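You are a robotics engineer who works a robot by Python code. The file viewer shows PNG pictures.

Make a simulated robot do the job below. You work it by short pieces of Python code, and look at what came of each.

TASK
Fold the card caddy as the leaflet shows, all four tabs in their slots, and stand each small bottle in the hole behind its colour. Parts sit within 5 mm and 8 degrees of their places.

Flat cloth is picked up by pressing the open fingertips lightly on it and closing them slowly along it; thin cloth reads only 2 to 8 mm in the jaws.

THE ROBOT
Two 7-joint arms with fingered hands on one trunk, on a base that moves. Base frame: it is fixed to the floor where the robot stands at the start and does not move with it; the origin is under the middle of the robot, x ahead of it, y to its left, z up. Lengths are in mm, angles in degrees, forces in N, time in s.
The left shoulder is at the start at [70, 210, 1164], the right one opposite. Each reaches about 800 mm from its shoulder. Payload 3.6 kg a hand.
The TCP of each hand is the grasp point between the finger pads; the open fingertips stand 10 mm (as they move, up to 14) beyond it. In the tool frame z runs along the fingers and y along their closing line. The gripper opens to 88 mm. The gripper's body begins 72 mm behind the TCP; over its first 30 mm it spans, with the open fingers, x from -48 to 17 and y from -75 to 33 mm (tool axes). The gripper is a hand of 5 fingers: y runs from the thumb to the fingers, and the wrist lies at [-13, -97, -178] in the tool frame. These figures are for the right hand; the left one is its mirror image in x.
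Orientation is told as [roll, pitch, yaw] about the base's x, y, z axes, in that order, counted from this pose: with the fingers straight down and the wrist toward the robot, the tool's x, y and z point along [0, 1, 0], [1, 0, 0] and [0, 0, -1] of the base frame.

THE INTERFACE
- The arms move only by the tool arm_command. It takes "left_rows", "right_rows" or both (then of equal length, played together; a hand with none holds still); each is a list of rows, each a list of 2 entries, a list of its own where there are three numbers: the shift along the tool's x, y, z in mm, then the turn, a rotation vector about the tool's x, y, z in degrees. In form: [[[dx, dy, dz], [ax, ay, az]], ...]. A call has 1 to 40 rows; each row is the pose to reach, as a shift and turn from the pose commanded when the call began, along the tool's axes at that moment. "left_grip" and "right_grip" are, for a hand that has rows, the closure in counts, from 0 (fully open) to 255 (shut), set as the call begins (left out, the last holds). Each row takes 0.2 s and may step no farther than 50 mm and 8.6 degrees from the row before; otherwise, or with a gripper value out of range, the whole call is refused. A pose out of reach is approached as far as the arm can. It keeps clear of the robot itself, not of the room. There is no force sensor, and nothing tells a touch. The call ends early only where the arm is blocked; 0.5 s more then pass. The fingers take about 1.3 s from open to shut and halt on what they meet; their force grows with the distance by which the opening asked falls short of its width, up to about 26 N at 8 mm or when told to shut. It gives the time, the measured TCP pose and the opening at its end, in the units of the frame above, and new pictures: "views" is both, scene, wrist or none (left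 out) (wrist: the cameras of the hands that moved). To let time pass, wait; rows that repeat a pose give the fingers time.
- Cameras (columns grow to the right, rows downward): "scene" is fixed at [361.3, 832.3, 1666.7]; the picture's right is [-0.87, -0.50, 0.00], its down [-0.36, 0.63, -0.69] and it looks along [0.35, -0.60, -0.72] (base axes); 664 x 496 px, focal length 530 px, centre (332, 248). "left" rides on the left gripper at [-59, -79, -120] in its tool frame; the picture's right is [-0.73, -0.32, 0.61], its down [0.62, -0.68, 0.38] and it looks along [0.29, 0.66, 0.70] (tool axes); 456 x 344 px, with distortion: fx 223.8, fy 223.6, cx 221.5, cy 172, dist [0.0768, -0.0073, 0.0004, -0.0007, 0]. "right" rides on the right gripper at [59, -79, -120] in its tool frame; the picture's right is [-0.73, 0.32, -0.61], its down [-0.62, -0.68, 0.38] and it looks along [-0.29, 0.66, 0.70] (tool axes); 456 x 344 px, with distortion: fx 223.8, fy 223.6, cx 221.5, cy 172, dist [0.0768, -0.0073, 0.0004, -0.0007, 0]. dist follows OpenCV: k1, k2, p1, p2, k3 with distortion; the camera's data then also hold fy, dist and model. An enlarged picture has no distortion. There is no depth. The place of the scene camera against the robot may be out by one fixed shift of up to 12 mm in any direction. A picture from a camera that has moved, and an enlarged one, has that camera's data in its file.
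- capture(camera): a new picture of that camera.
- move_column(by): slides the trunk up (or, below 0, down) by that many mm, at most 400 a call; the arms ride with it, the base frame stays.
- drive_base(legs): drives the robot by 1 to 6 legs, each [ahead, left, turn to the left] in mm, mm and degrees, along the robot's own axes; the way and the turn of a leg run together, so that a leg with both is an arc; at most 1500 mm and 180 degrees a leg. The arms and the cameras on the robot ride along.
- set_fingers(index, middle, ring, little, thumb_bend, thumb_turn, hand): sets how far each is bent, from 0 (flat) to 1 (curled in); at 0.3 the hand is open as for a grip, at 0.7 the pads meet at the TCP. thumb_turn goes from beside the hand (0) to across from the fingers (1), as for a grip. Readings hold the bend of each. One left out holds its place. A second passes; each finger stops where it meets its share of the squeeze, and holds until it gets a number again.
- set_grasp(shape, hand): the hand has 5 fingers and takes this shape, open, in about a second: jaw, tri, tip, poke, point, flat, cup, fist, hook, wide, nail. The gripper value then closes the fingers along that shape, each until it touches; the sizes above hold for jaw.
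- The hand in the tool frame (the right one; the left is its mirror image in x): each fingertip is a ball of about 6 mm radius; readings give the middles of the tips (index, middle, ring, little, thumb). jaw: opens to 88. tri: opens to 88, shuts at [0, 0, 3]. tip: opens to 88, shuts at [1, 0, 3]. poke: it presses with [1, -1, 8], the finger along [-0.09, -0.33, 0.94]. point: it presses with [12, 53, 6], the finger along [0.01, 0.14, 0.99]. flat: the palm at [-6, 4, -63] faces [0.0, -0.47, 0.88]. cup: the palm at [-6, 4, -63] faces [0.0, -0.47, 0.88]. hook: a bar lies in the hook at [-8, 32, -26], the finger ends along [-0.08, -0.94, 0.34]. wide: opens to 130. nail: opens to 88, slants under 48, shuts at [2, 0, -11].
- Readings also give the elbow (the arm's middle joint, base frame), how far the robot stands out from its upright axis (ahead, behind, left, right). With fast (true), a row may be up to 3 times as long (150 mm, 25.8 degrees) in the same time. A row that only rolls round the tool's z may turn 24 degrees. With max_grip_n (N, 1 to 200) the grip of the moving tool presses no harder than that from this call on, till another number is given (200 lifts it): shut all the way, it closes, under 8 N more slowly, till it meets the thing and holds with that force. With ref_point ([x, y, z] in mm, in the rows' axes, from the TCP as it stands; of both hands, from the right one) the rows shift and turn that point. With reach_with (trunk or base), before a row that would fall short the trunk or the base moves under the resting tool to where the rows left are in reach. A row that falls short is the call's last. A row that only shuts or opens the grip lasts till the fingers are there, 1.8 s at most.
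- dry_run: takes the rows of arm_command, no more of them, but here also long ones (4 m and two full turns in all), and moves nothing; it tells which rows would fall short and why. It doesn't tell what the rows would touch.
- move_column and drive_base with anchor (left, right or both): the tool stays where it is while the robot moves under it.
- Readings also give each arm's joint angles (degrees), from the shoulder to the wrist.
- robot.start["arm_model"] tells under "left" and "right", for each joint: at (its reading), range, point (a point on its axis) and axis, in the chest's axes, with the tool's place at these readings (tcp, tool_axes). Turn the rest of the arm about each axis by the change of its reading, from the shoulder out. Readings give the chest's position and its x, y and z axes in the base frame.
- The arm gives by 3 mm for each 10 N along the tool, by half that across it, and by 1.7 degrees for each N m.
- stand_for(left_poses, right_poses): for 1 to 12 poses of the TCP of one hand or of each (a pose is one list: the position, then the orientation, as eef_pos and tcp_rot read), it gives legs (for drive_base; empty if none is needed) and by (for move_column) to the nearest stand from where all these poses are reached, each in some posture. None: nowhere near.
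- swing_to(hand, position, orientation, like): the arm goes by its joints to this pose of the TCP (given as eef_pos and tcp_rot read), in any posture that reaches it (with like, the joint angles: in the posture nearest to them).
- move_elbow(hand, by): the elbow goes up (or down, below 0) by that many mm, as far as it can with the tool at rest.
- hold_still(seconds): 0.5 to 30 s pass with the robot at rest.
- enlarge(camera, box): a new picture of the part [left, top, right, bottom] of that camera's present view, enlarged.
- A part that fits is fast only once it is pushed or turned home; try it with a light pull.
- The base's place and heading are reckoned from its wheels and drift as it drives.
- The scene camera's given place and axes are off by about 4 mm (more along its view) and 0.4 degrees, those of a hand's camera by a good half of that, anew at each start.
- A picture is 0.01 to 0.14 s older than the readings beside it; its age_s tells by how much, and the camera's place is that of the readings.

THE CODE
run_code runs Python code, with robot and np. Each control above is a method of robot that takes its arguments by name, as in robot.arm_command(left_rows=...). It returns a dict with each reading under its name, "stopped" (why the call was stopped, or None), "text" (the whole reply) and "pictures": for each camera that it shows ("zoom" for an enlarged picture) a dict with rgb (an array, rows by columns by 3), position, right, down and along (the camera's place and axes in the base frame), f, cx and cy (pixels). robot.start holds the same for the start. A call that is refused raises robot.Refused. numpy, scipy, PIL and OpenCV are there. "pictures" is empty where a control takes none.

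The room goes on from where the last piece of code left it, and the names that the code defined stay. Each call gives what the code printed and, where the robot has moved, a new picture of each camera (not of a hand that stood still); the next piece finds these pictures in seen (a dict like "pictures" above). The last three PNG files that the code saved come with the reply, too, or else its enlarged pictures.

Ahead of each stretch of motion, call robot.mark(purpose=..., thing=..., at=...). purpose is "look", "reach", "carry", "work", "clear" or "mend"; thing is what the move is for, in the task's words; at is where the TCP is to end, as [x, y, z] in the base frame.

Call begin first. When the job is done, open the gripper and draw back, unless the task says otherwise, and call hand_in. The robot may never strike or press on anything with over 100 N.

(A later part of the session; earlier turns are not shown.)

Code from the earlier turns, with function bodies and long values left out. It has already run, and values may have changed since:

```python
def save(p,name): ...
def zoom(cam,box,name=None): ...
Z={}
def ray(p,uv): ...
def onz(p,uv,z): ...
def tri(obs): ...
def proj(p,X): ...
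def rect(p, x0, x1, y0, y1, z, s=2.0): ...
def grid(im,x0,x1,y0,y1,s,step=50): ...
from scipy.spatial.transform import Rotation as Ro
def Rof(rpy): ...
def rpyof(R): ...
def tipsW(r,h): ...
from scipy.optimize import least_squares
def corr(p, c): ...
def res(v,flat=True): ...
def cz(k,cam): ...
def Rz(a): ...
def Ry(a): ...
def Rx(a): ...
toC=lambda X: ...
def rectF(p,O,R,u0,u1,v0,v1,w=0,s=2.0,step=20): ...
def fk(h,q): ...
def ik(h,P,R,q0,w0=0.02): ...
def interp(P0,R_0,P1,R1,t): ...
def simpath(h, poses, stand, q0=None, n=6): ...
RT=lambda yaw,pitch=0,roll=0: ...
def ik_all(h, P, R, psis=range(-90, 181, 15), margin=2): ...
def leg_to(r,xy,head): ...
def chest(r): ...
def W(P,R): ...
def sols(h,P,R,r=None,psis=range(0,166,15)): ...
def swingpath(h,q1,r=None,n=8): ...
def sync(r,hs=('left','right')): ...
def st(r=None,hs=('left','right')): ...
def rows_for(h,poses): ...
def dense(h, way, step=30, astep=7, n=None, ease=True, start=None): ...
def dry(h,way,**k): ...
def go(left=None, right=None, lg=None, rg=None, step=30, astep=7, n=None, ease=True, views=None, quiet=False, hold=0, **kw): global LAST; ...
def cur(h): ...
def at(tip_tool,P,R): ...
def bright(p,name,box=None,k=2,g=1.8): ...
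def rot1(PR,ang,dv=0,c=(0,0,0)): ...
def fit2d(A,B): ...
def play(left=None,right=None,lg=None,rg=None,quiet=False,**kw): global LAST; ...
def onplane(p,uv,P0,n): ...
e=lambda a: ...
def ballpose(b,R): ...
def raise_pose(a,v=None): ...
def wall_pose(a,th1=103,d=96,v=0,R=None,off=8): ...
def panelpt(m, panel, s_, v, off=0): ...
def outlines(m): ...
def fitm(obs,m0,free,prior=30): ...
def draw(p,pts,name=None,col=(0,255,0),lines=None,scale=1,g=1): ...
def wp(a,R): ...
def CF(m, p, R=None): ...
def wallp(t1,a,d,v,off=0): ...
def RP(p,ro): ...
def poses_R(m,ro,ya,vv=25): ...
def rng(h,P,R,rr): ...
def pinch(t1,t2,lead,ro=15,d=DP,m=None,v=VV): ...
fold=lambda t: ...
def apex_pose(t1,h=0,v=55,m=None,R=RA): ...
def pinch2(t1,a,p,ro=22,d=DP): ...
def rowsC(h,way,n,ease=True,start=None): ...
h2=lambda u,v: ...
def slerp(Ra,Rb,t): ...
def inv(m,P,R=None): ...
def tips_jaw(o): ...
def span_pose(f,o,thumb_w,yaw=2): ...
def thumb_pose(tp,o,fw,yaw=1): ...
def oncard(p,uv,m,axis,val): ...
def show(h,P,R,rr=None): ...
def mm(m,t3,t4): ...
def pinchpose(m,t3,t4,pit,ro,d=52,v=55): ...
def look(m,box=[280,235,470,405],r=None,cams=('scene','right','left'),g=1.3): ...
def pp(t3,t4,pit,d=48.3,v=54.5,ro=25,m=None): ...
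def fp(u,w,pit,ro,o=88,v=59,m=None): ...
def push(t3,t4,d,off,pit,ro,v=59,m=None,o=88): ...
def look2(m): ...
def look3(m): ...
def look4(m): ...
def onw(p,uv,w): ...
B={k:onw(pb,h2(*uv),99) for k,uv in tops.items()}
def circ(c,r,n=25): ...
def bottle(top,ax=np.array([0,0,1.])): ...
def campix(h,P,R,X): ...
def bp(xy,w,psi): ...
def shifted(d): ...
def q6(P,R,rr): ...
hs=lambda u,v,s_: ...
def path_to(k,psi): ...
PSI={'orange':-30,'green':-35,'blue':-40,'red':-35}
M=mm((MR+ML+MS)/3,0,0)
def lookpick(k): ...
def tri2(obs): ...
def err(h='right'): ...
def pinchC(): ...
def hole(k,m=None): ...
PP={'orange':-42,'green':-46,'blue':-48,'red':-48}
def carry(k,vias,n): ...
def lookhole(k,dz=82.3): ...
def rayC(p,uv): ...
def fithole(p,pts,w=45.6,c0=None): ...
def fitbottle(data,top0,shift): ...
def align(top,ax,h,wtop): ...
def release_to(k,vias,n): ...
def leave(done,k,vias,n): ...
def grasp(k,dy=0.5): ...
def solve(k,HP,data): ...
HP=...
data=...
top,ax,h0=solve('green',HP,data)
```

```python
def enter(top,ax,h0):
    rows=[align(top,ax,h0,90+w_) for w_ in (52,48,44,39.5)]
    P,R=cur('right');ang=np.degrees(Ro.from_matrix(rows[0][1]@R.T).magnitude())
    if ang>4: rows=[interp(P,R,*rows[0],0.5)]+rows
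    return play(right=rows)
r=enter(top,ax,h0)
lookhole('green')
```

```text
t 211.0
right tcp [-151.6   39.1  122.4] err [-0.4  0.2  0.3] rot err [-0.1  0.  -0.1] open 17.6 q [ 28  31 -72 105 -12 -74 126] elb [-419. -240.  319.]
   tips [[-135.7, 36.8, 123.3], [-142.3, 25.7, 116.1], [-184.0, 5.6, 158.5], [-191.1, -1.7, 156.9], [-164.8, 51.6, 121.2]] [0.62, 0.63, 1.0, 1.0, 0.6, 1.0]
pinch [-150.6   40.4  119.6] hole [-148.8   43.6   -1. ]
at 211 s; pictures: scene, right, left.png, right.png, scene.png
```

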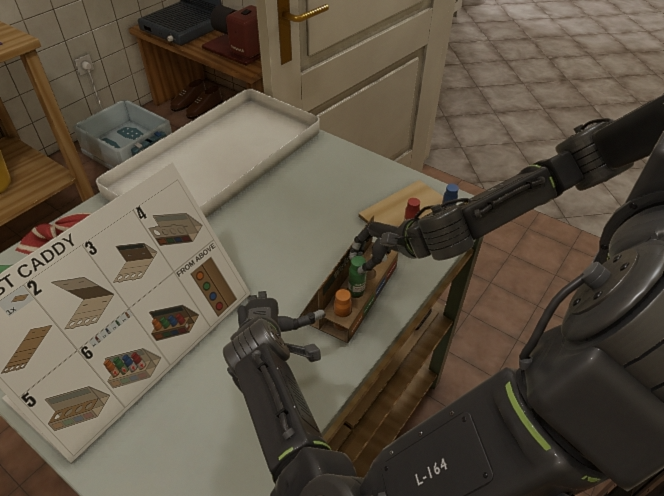

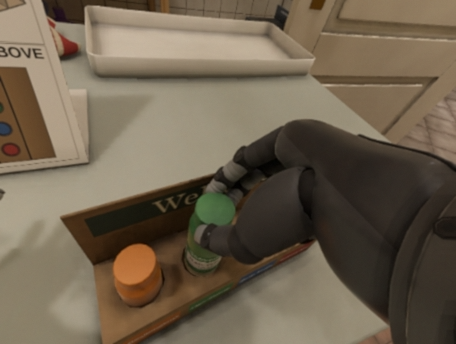

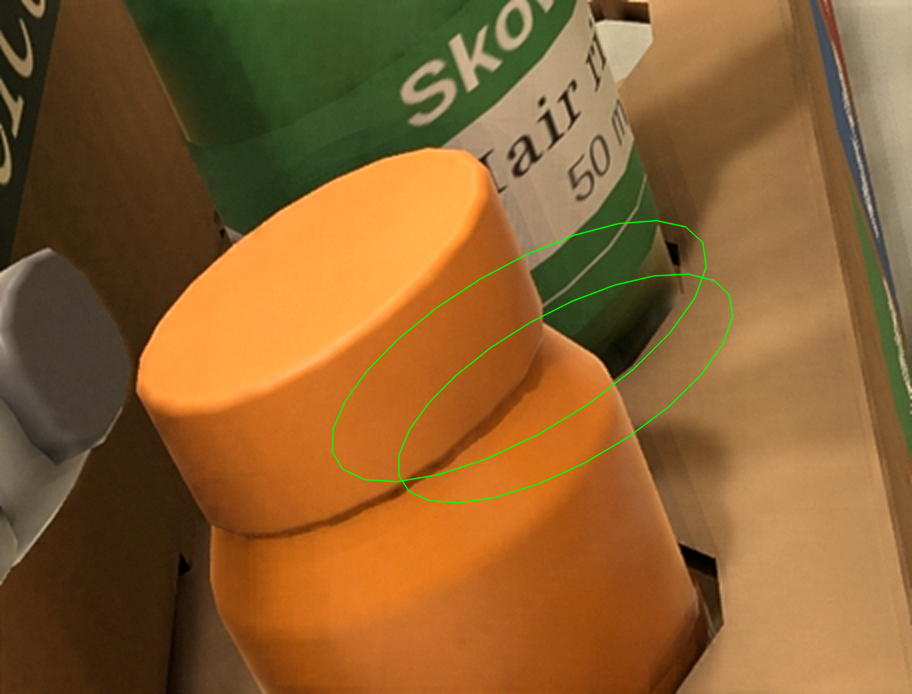

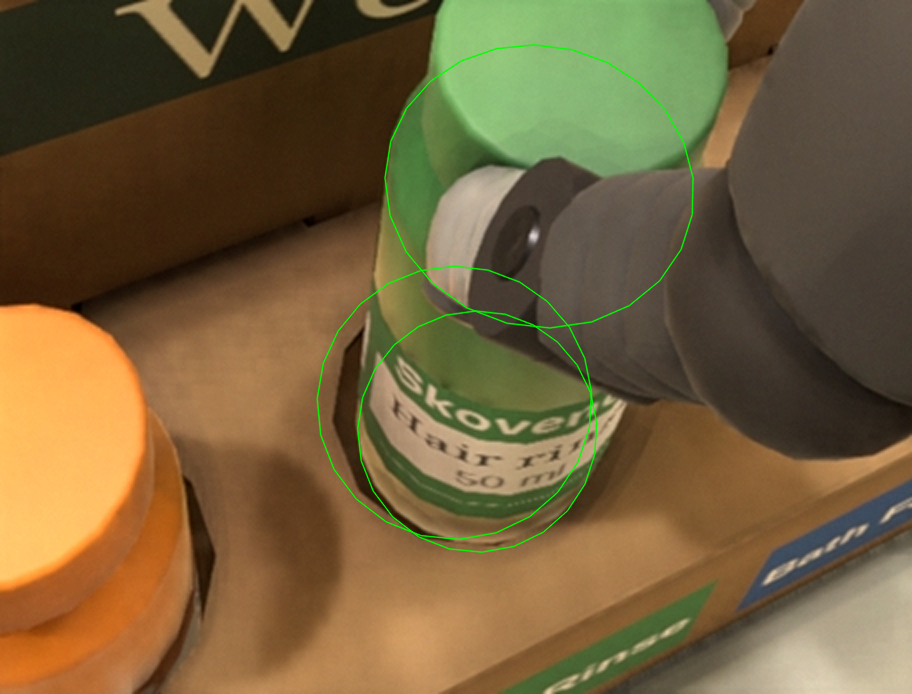

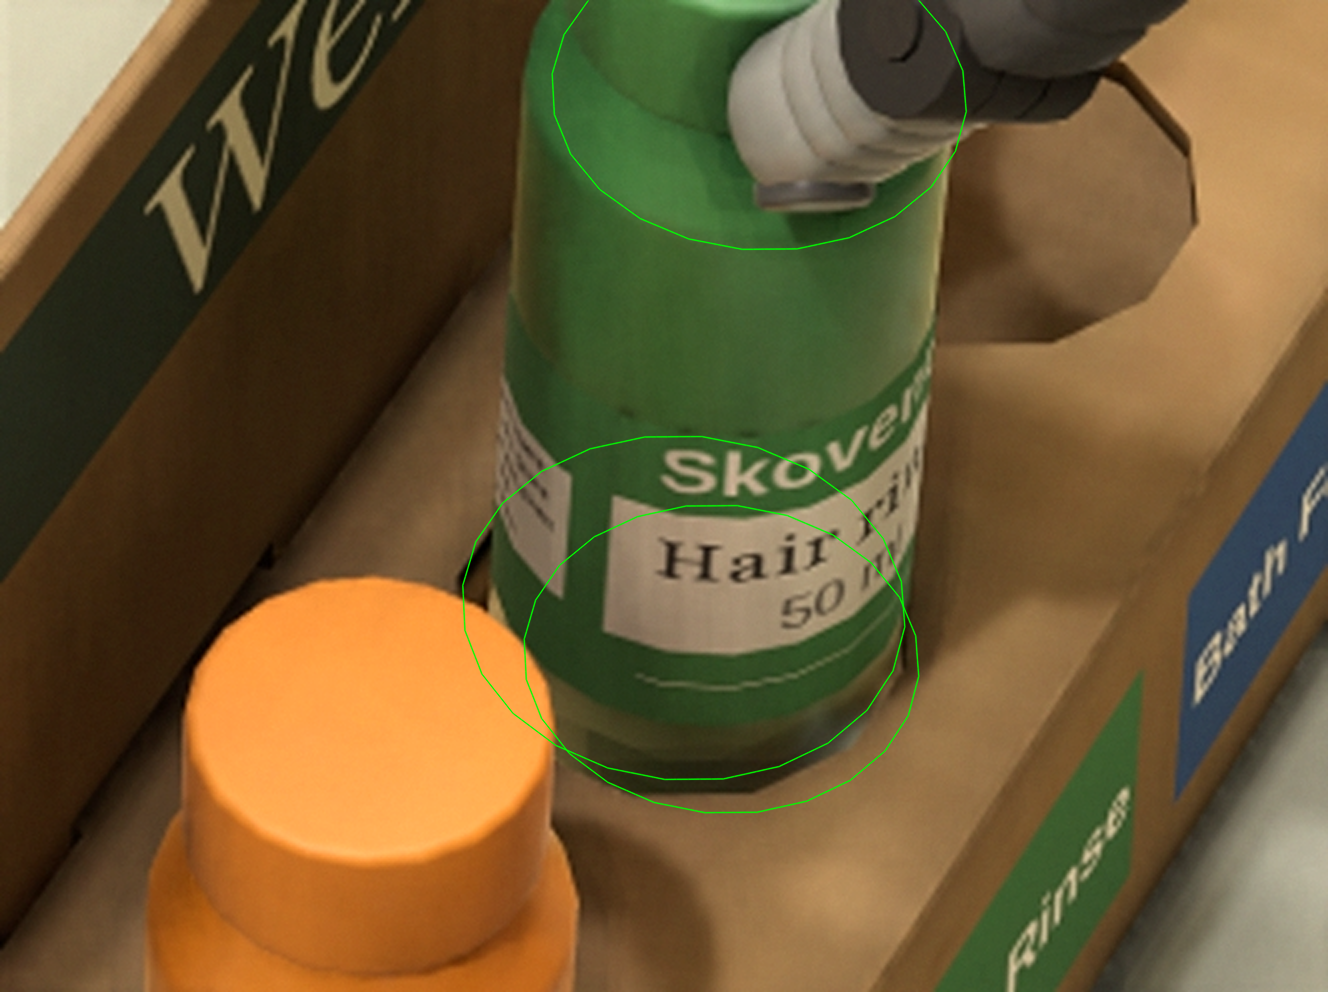

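```python
P,R=cur('right')
r=go(right=[(P+[0.9,1.5,-12],R),(P+[0.9,1.7,-39.5],R)],n=5)
lookhole('green',dz=80.7)
```

```text
t 212.4 rows 5
right tcp [-148.7   41.3   85.2] err [1.6 0.7 2.6] rot err [ 0. -0.  0.] open 17.6 q [ 25  28 -73  97 -15 -68 128] elb [-426. -224.  308.]
   tips [[-132.8, 39.0, 86.1], [-140.2, 27.5, 78.9], [-181.3, 7.2, 121.2], [-188.2, 0.3, 119.6], [-162.0, 53.7, 84.0]] [0.62, 0.63, 1.0, 1.0, 0.6, 1.0]
pinch [-147.7   42.5   82.5] hole [-148.8   43.6   -1. ]
at 212 s; pictures: scene, right, left.png, right.png, scene.png
```

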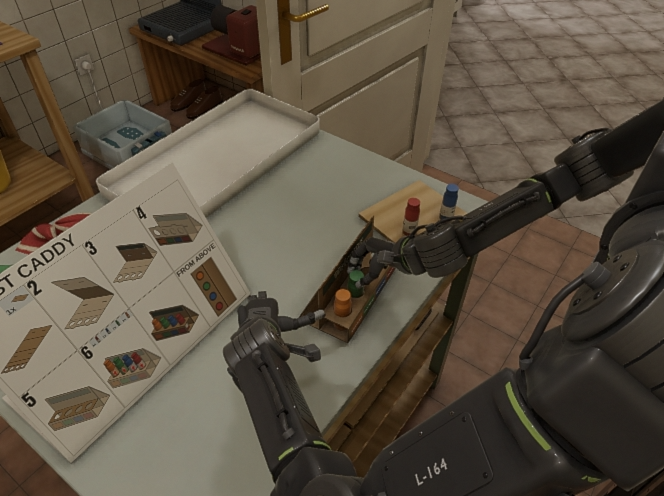

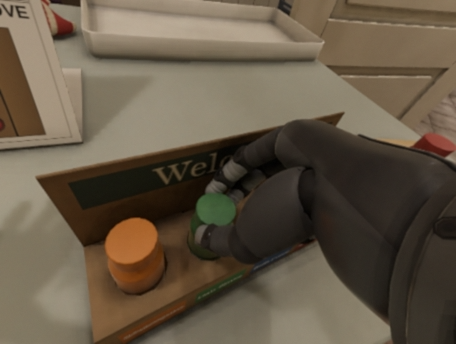

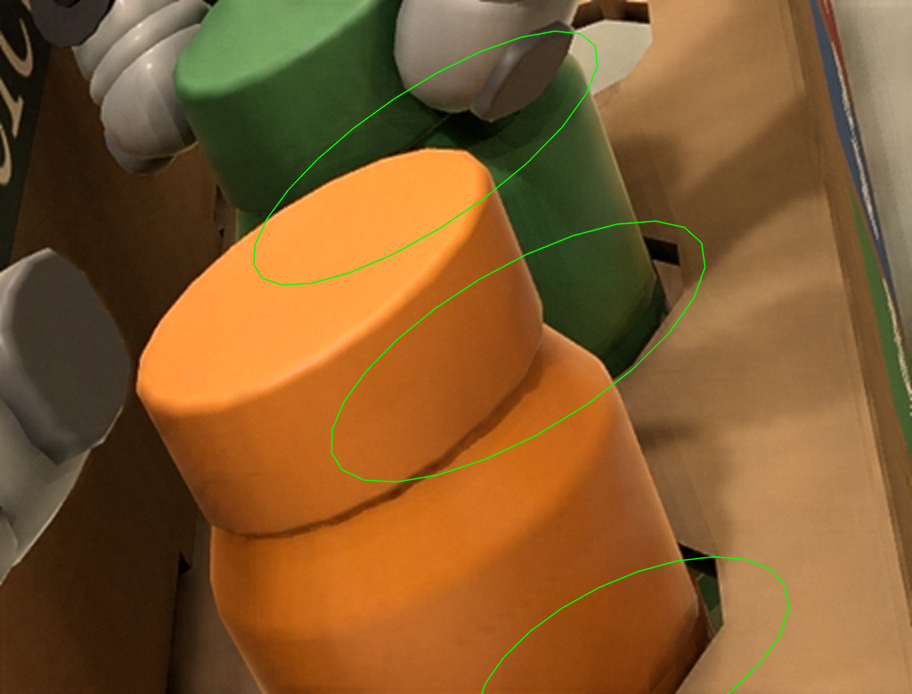

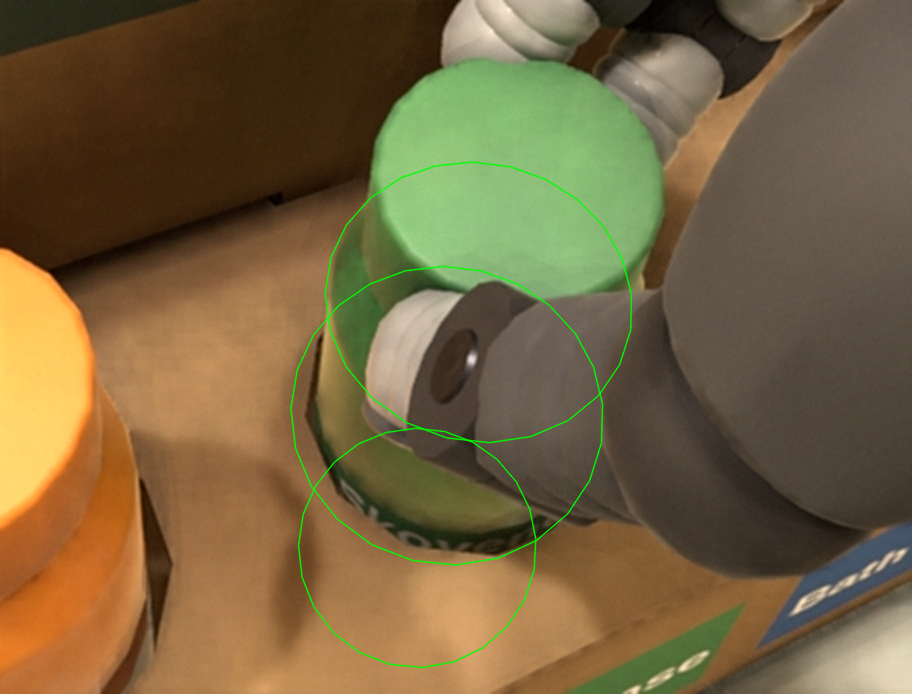

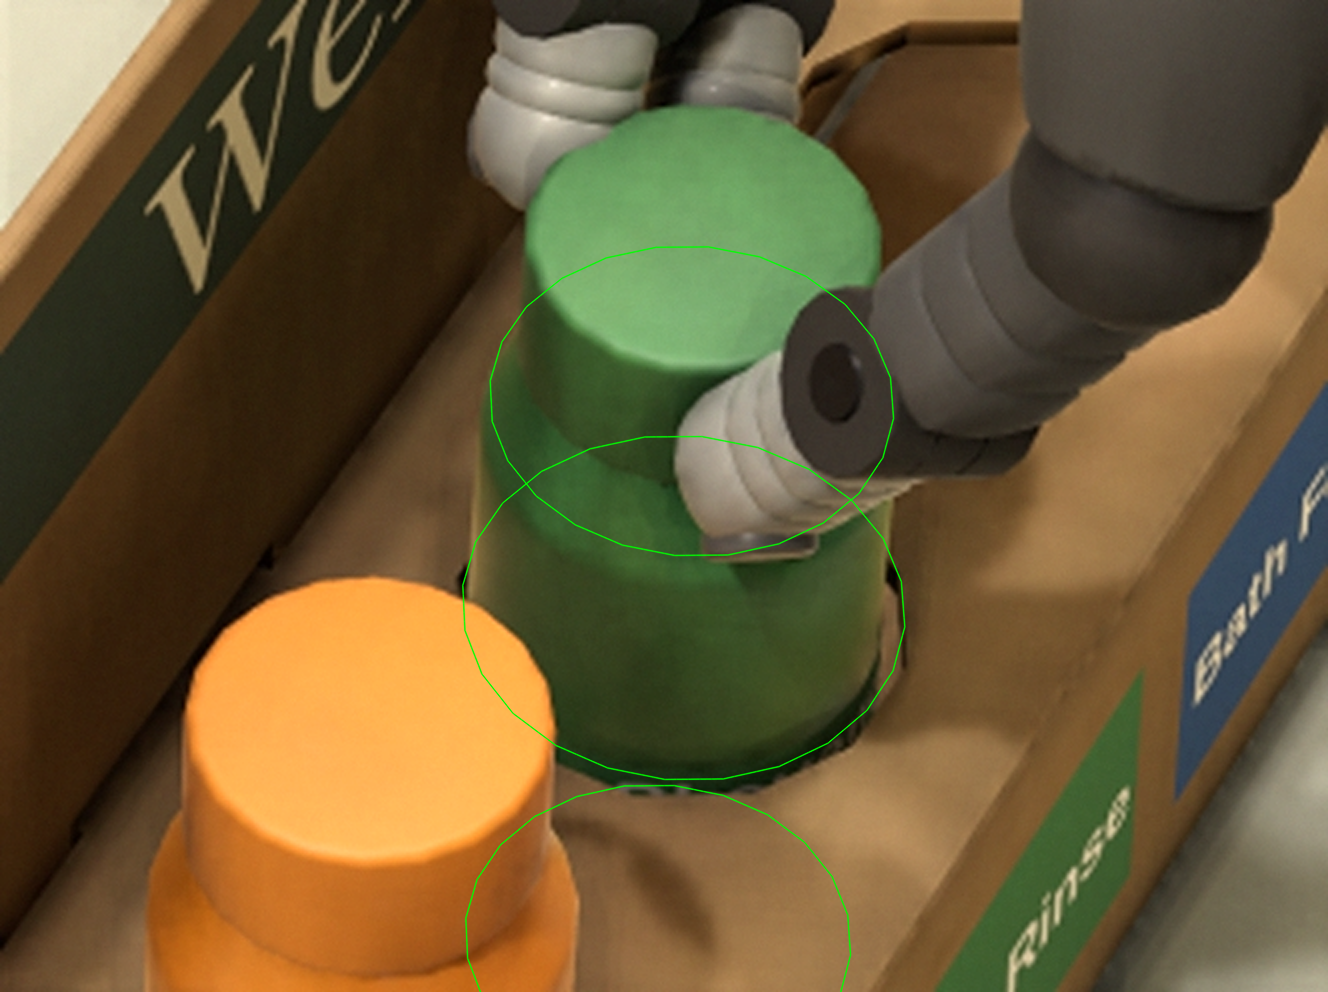

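```python
ps=cz('sceneh','scene')
def height(uv,k):
    o,d=rayC(ps,h2(*uv));h=hole(k)+[-1.5,1.4,0];t=((h-o)[:2]@d[:2])/(d[:2]@d[:2]);X=o+t*d;return np.round(X-[h[0],h[1],0],1)
hg,ho=height((703,236),'green'),height((370,716),'orange');print(hg,ho)
if hg[2]-ho[2]>1.2:
    P,R=cur('right');play(right=[(P-[0,0,min(2.5,hg[2]-ho[2])],R)],quiet=True)
PSI['blue']=-50
def path_to(k,psi):
    g=bp(B[k],91.3,psi);return g,(g[0]-g[1][:,2]*34,g[1])
r=leave('green','blue',[(-166,0,136,0.2),(-185,-150,140,0.6)],13)
lookpick('blue')
```

```text
[ 0.7  0.4 91.9] [ 0.7  0.5 90.9]
t 219.2
right tcp [-194.9 -302.9  122.7] err [-2.  -3.6  0.6] rot err [ 0.4  0.  -0. ] open 41.2 q [ 10  77 -60 104 -16 -36 155] elb [-529. -397.  469.]
   tips [[-171.0, -318.5, 123.4], [-181.8, -325.9, 115.7], [-232.2, -326.9, 149.8], [-241.3, -332.7, 148.4], [-211.7, -280.1, 120.4]] [0.5, 0.52, 0.95, 0.96, 0.51, 1.0]
at 219 s; pictures: scene, right, r2.png, b.png
```

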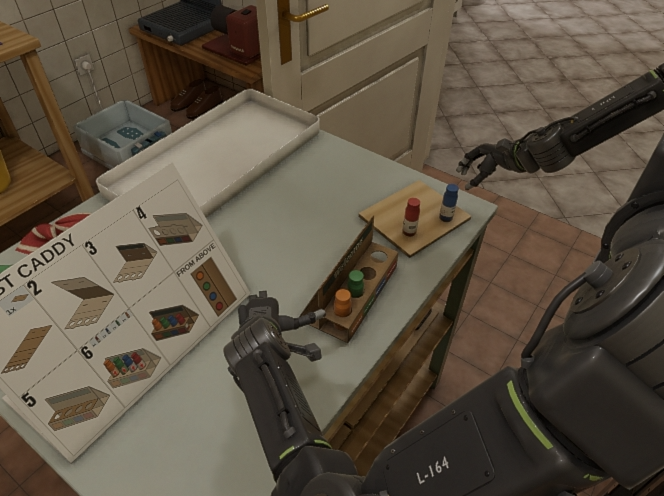

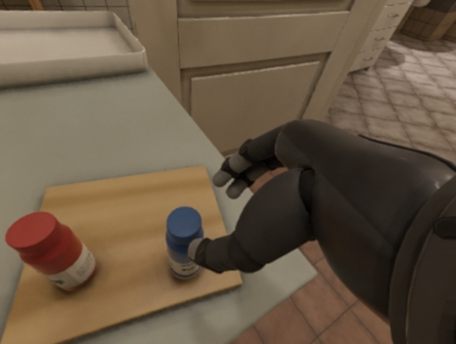

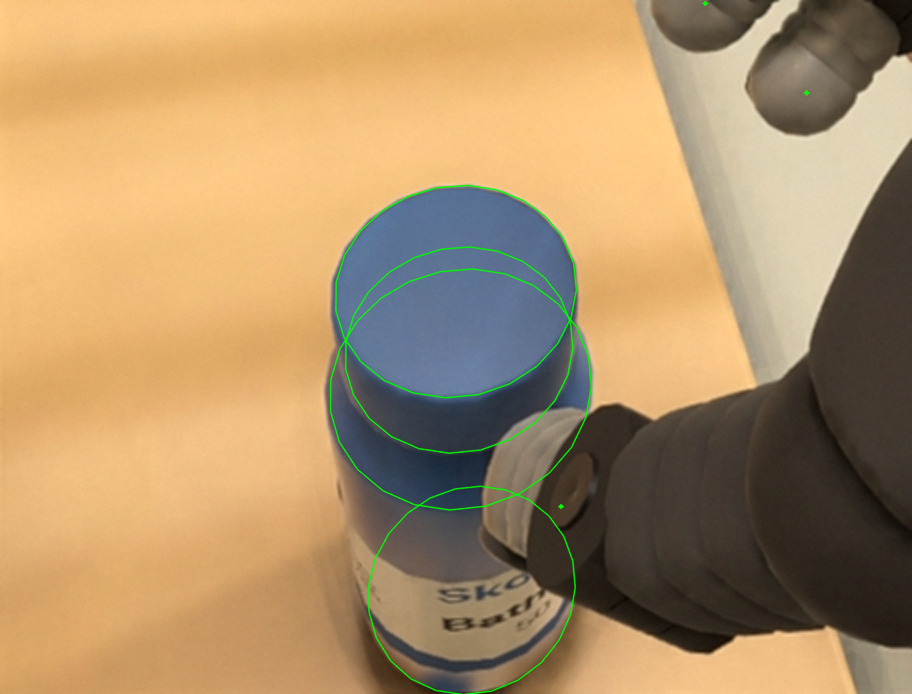

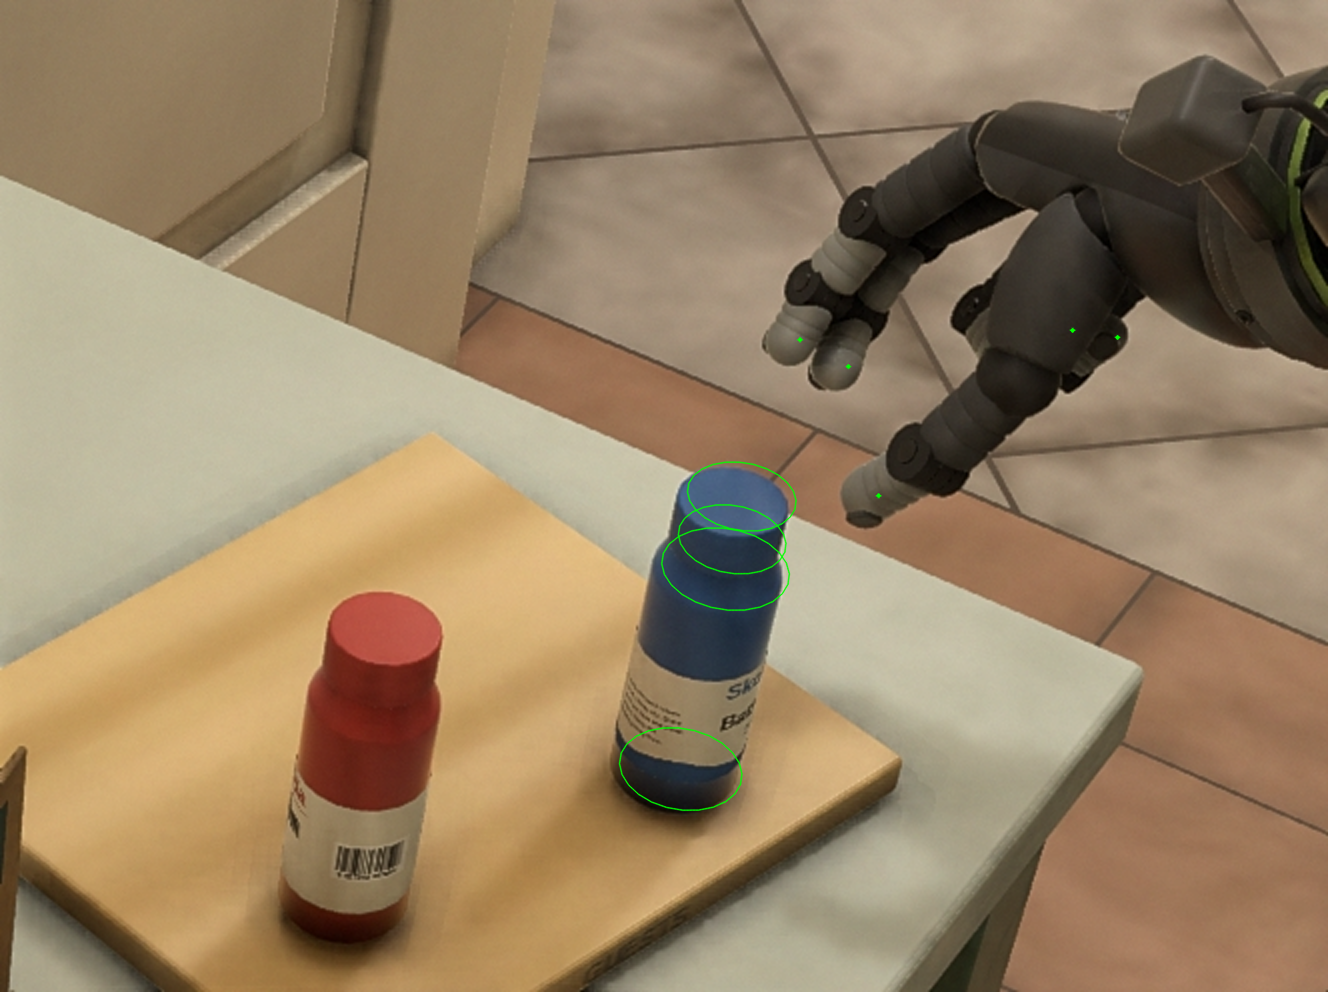

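```python
def grasp(k,dy=0.0):
    g=bp(B[k],91.4,PSI[k]);tgt=np.array([B[k][0],B[k][1],91.4])+dy*g[1][:,1]
    g=(g[0]+dy*g[1][:,1]-err()*[0.25,0.25,0]-[0,0,0.8],g[1])
    r=go(right=[g],n=3,quiet=True)
    d=tgt-pinchC();print('off',np.round(d,1))
    if np.abs(d).max()>4: return False
    if np.abs(d).max()>1.5: r=play(right=[(g[0]+0.7*d,g[1])]*5,rg=255,max_grip_n=16)
    else: r=play(right=[g],rg=255,max_grip_n=16)
    print(r['right_fingertips'],np.round(pinchC(),1));return 14<r['right_opening']<25
if grasp('blue'):
    r=carry('blue',[(-177,-285,122,0),(-186,-255,143,0.15),(-189,-185,146,0.4),(-165,-90,145,0.75)],14)
    lookhole('blue')
else: lookpick('blue')
```

```text
off [ 0.7 -1.2 -0.7]
t 222.3
right tcp [-178.6 -285.6   95.1] err [-0.8  0.4  1.8] rot err [ 0.4  0.  -0. ] open 19.4 q [ 14  70 -63  98 -17 -36 154] elb [-514. -385.  438.]
   tips [[-162.0, -291.3, 96.6], [-172.7, -300.6, 87.9], [-217.0, -311.0, 125.5], [-226.0, -315.7, 124.7], [-188.5, -271.2, 93.3]] [0.61, 0.61, 0.99, 1.0, 0.6, 1.0]
[[8.4, 15.0, 3.8], [-8.2, 15.3, 3.0], [-20.8, -5.4, -50.8], [-29.4, -7.6, -55.7], [0.3, -17.4, 2.5]] [-177.2 -284.5   92.5]
t 226.4
right tcp [-143.3   -9.2  140.3] err [0.2 0.1 0.6] rot err [ 0.1  0.  -0.1] open 18.6 q [ 26  39 -69 110 -10 -69 129] elb [-434. -278.  337.]
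   tips [[-126.0, -12.2, 141.8], [-135.3, -22.5, 133.8], [-177.5, -43.4, 173.9], [-185.7, -50.9, 173.5], [-155.4, 3.4, 138.4]] [0.62, 0.62, 1.0, 1.0, 0.6, 1.0]
pinch [-142.1   -7.9  137.7] hole [-142.3   -8.    -1. ]
at 226 s; pictures: scene, right, left.png, right.png, scene.png
```

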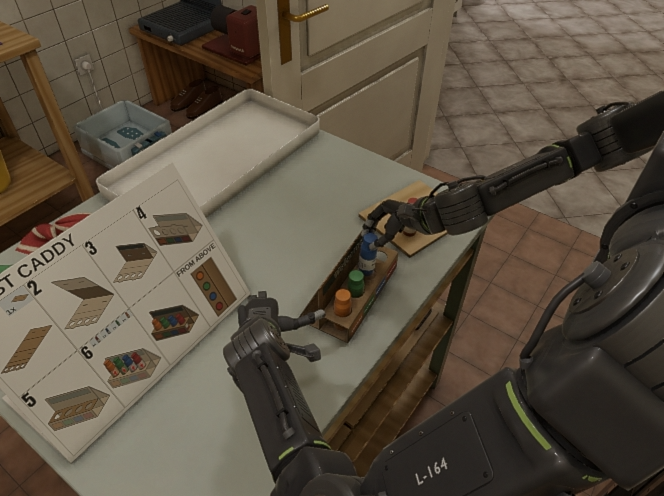

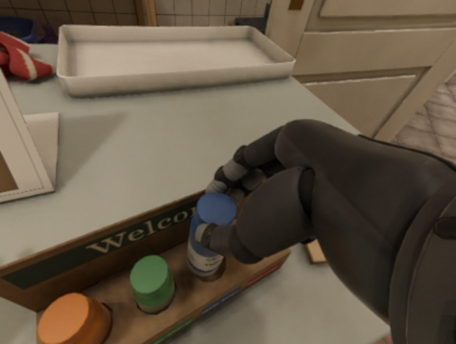

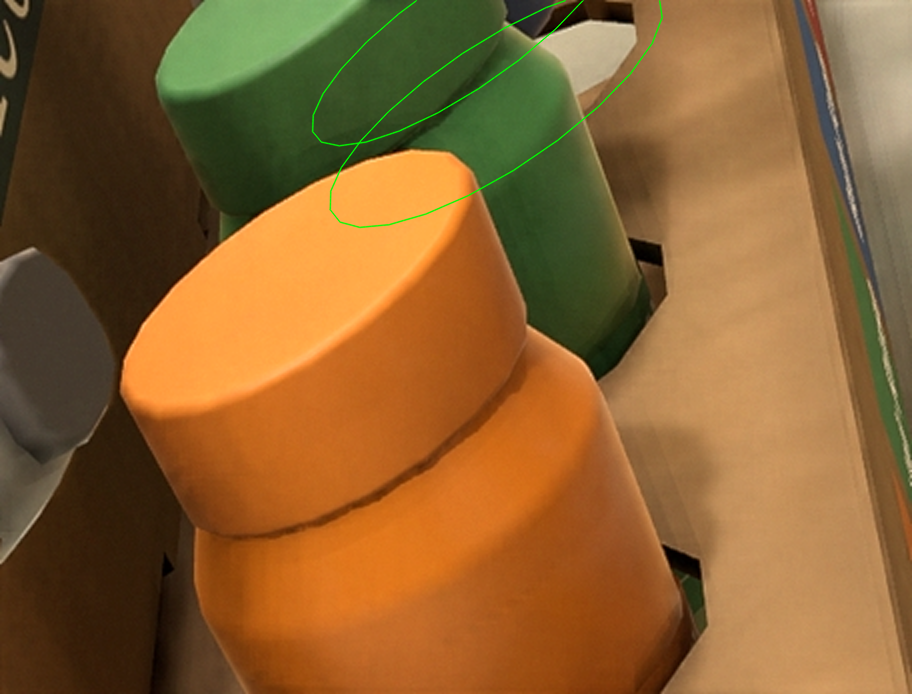

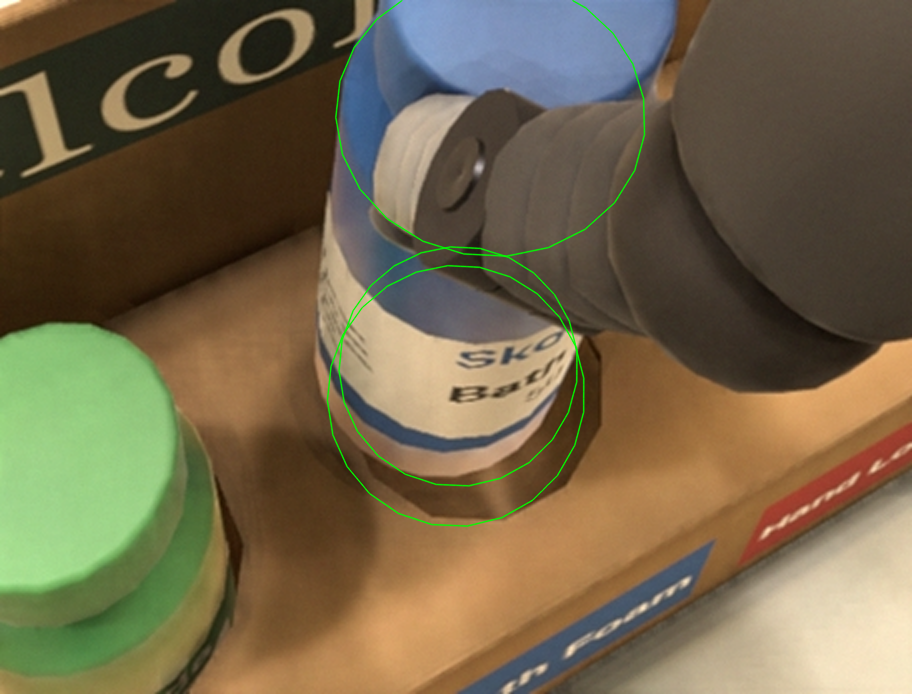

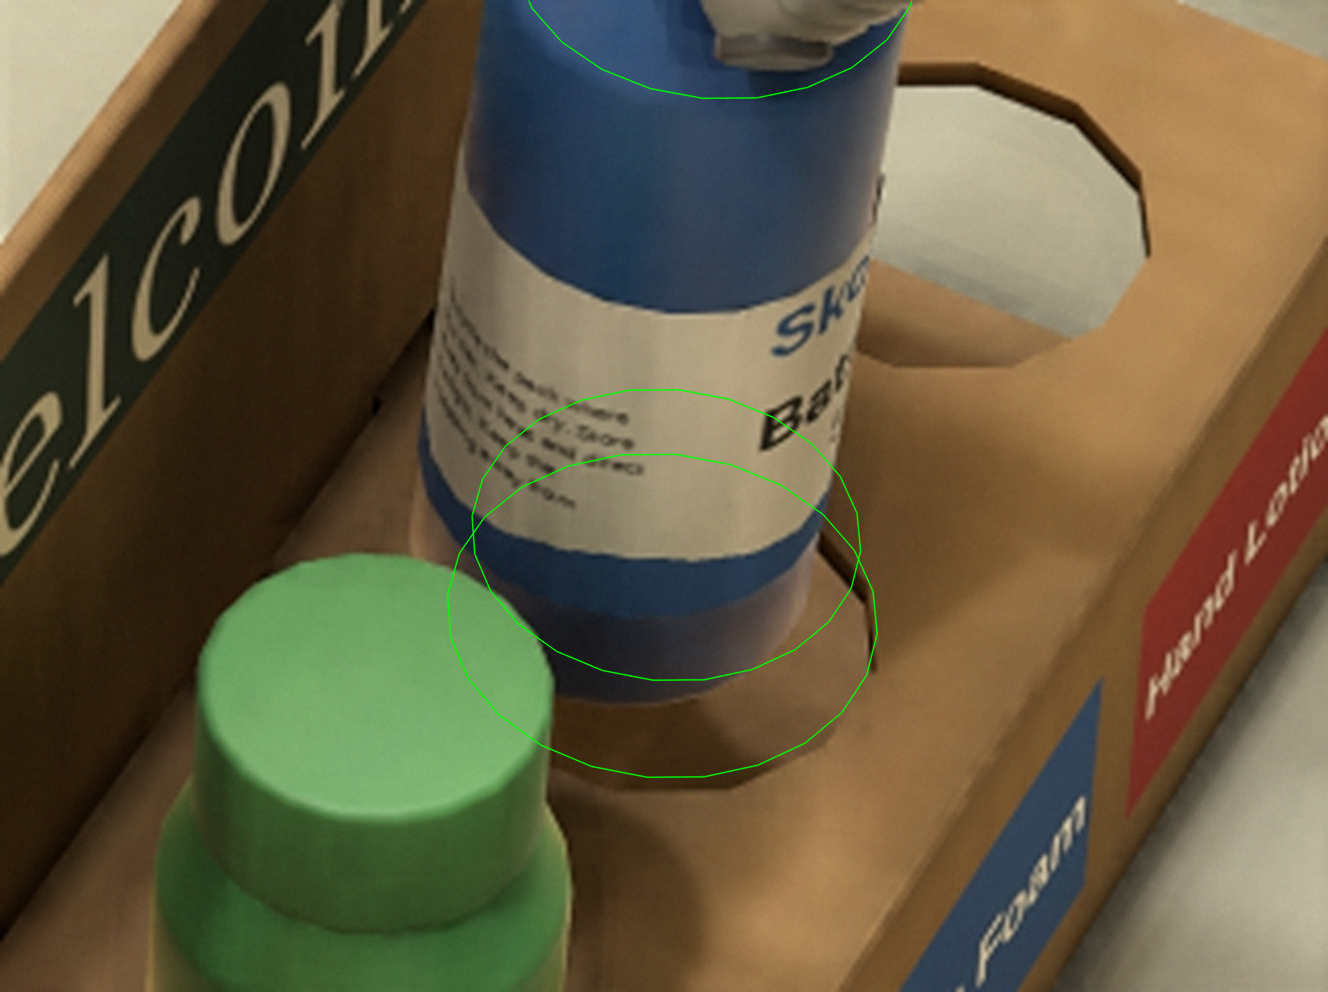

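```python
HP={'right':[(600,365),(601,425),(566,485),(505,517),(425,516),(368,467),(587,333)],'scene':[(822,537),(868,600),(876,668),(822,748),(728,790),(615,790),(555,765)]}
data={'right':{'side':[(343,70),(325,220),(315,350),(580,345),(555,400)],'bot':[(322,395),(360,445),(420,474),(490,466),(535,425)],'top':[(388,12),(405,42),(450,78),(590,100),(645,72),(675,25)]},
'scene':{'side':[(484,20),(460,200),(425,400),(411,530),(902,40),(878,220),(838,450),(810,580)],'bot':[(560,697),(620,704),(690,695),(750,670),(795,625)]}}
top,ax,h0=solve('blue',HP,data)
if np.abs(np.degrees(ax[:2])).max()<6 and np.linalg.norm((top-h0)[:2])<5:
    r=enter(top,ax,h0);lookhole('blue')
```

```text
right [-0.6 -2.4  1. ] 0.36
scene [-0.9  1.5  1. ] 0.49
top [-142.6   -7.3  146.6] bottom [-140.5   -2.8   56.7] tilt [-1.4 -2.9] res 0.64
hole [-142.3   -8.    -1. ] err [0.2 0.1 0.6]
t 227.7
right tcp [-144.   -10.9  127.8] err [-0.6 -0.5  5.1] rot err [ 0.2 -0.4 -0.1] open 20.3 q [ 27  38 -70 107 -10 -70 127] elb [-433. -271.  332.]
   tips [[-127.9, -13.4, 129.3], [-137.1, -25.2, 122.2], [-177.6, -43.4, 163.6], [-185.8, -51.0, 163.7], [-156.0, 2.3, 126.8]] [0.64, 0.63, 1.0, 1.0, 0.59, 1.0]
pinch [-142.9   -9.7  125.1] hole [-142.3   -8.    -1. ]
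at 228 s; pictures: scene, right, left.png, right.png, scene.png
```

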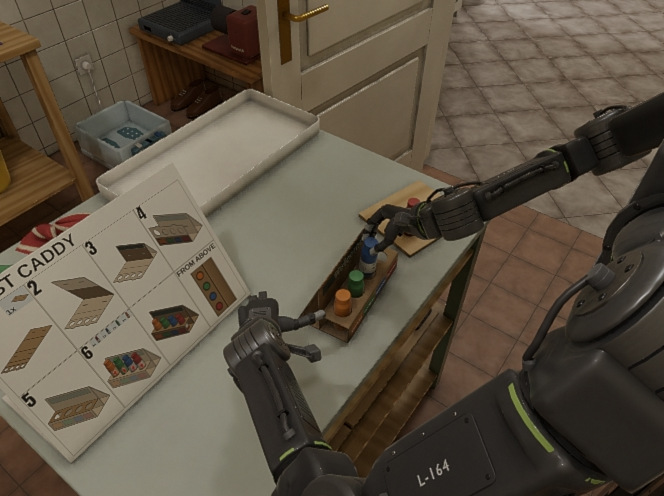

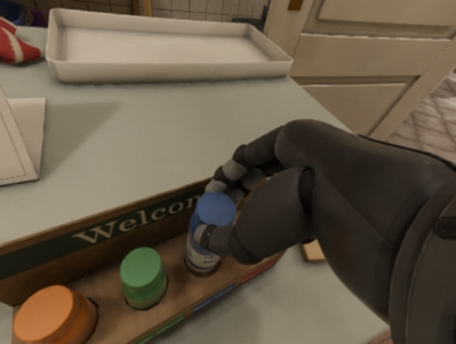

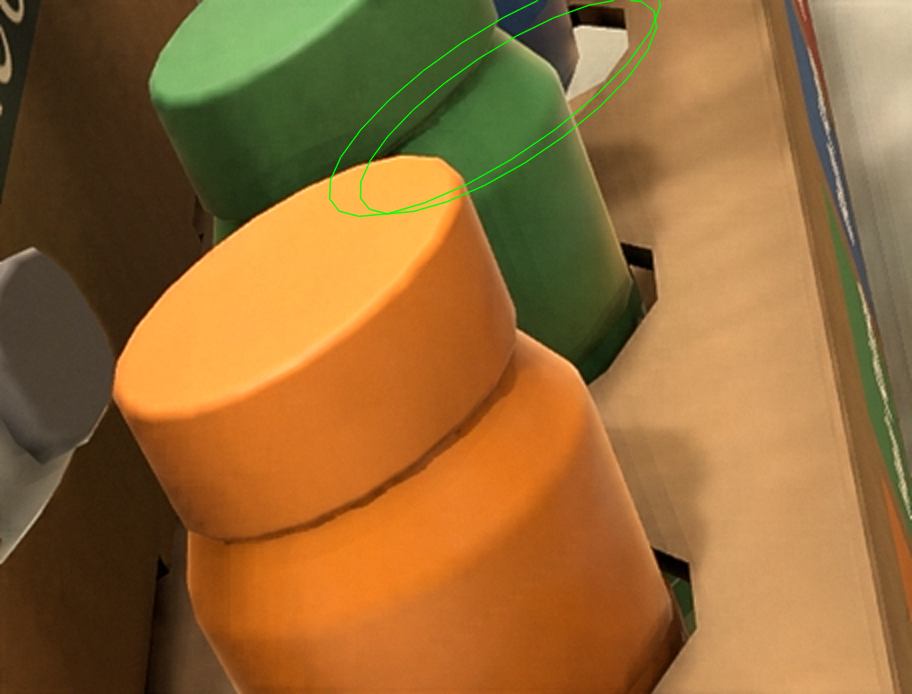

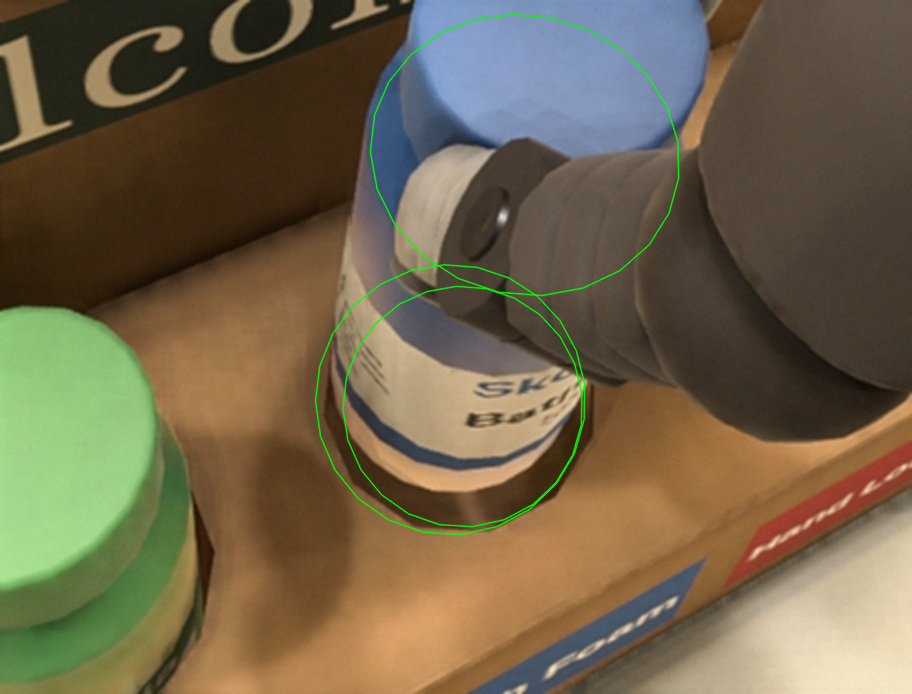

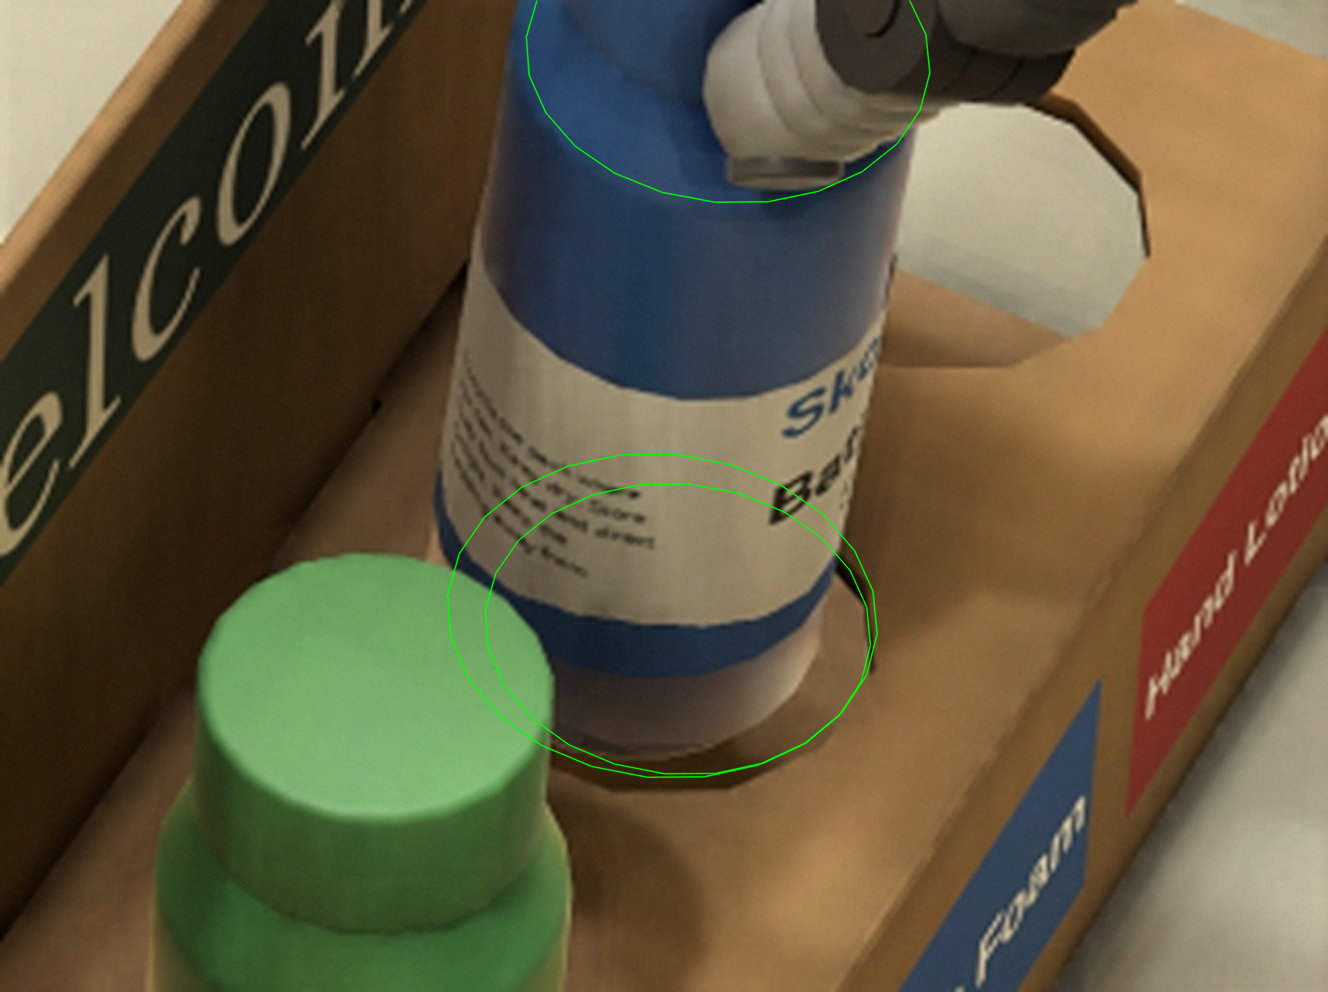

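```python
HP={'right':[(593,395),(592,430),(558,492),(494,530),(420,528),(357,480),(327,410)],'scene':[(835,552),(868,600),(876,668),(822,748),(728,790),(615,790),(555,765)]}
data={'right':{'side':[(366,110),(345,250),(333,350),(585,395),(570,425)],'bot':[(335,400),(360,450),(410,485),(465,492),(520,470),(555,438)],'top':[(412,30),(425,75),(470,120),(600,148),(670,122),(705,65)]},
'scene':{'side':[(512,40),(480,240),(445,440),(428,560),(912,150),(885,320),(845,520),(820,640)],'bot':[(560,742),(630,757),(700,752),(760,722),(805,678)]}}
top,ax,h0=solve('blue',HP,data)
for cam in data:
    o,_=rayC(cz(cam+'h',cam),h2(400,400))
    X=np.array([onw(cz(cam+'h',cam),h2(*uv),46.6) for uv in data[cam]['bot']])
    c=least_squares(lambda c:np.linalg.norm(X[:,:2]-c,axis=1)-15.2,h0[:2]).x
    print(cam,'bottom on rim level minus hole',np.round(c-fithole(cz(cam+'h',cam),HP[cam],c0=h0)[0][:2],1))
Z['l2']=zoom('left',[300,0,410,60]);draw(cz('l2','left'),[],'l2.png',scale=2,g=2)
```

```text
right [-0.3 -1.3  1. ] 0.35
scene [-0.9  1.6  1. ] 0.53
top [-144.3   -7.7  135.8] bottom [-139.5   -7.7   45.9] tilt [-3. -0.] res 0.69
hole [-142.3   -8.    -1. ] err [-0.6 -0.5  5.1]
right bottom on rim level minus hole [2.5 0.5]
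scene bottom on rim level minus hole [2.5 0.5]
at 228 s; pictures: l2.png
```

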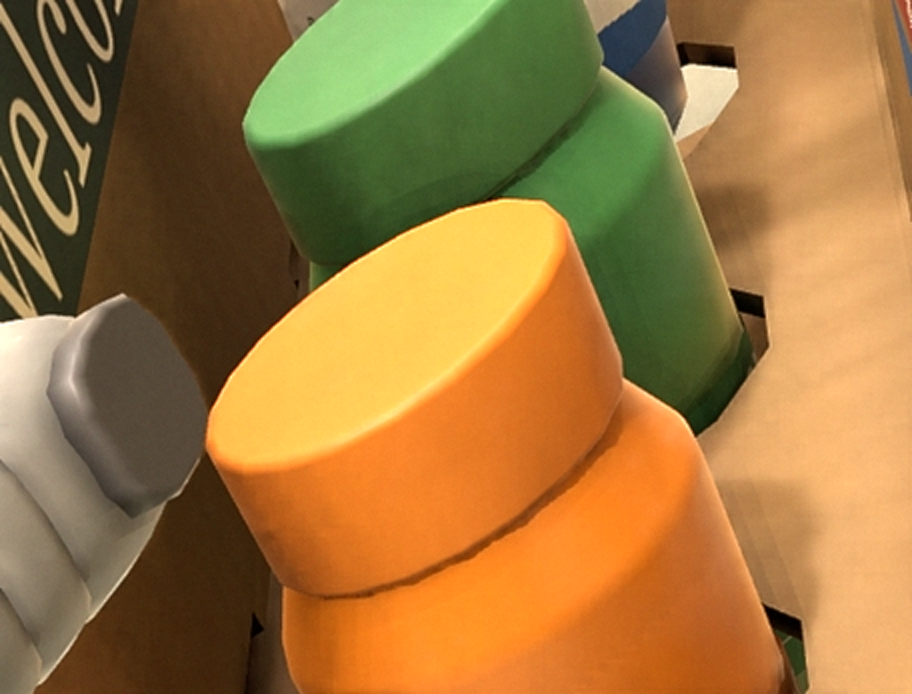

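```python
P,R=cur('right')
robot.mark(purpose='mend',thing='blue bottle: off the rim and into its hole',at=W(*bp(h0,83,M[2]+PP['blue']))[0].round().tolist())
r=play(right=[(P+[-0.3,0,4],R),(P+[-1,-0.2,7],R)])
lookhole('blue',dz=80)
```

```text
t 228.4
right tcp [-144.3  -10.9  128.3] err [ 0.1 -0.3 -1.4] rot err [-0.  -0.1 -0.1] open 19.9 q [ 27  38 -70 108 -10 -71 126] elb [-432. -270.  334.]
   tips [[-128.5, -13.5, 129.8], [-135.8, -24.5, 123.2], [-177.7, -43.2, 164.3], [-185.9, -50.8, 164.5], [-156.6, 1.8, 126.3]] [0.63, 0.63, 1.0, 1.0, 0.59, 1.0]
pinch [-143.2   -9.6  125.6] hole [-142.3   -8.    -1. ]
at 228 s; pictures: scene, left.png, right.png, scene.png
```

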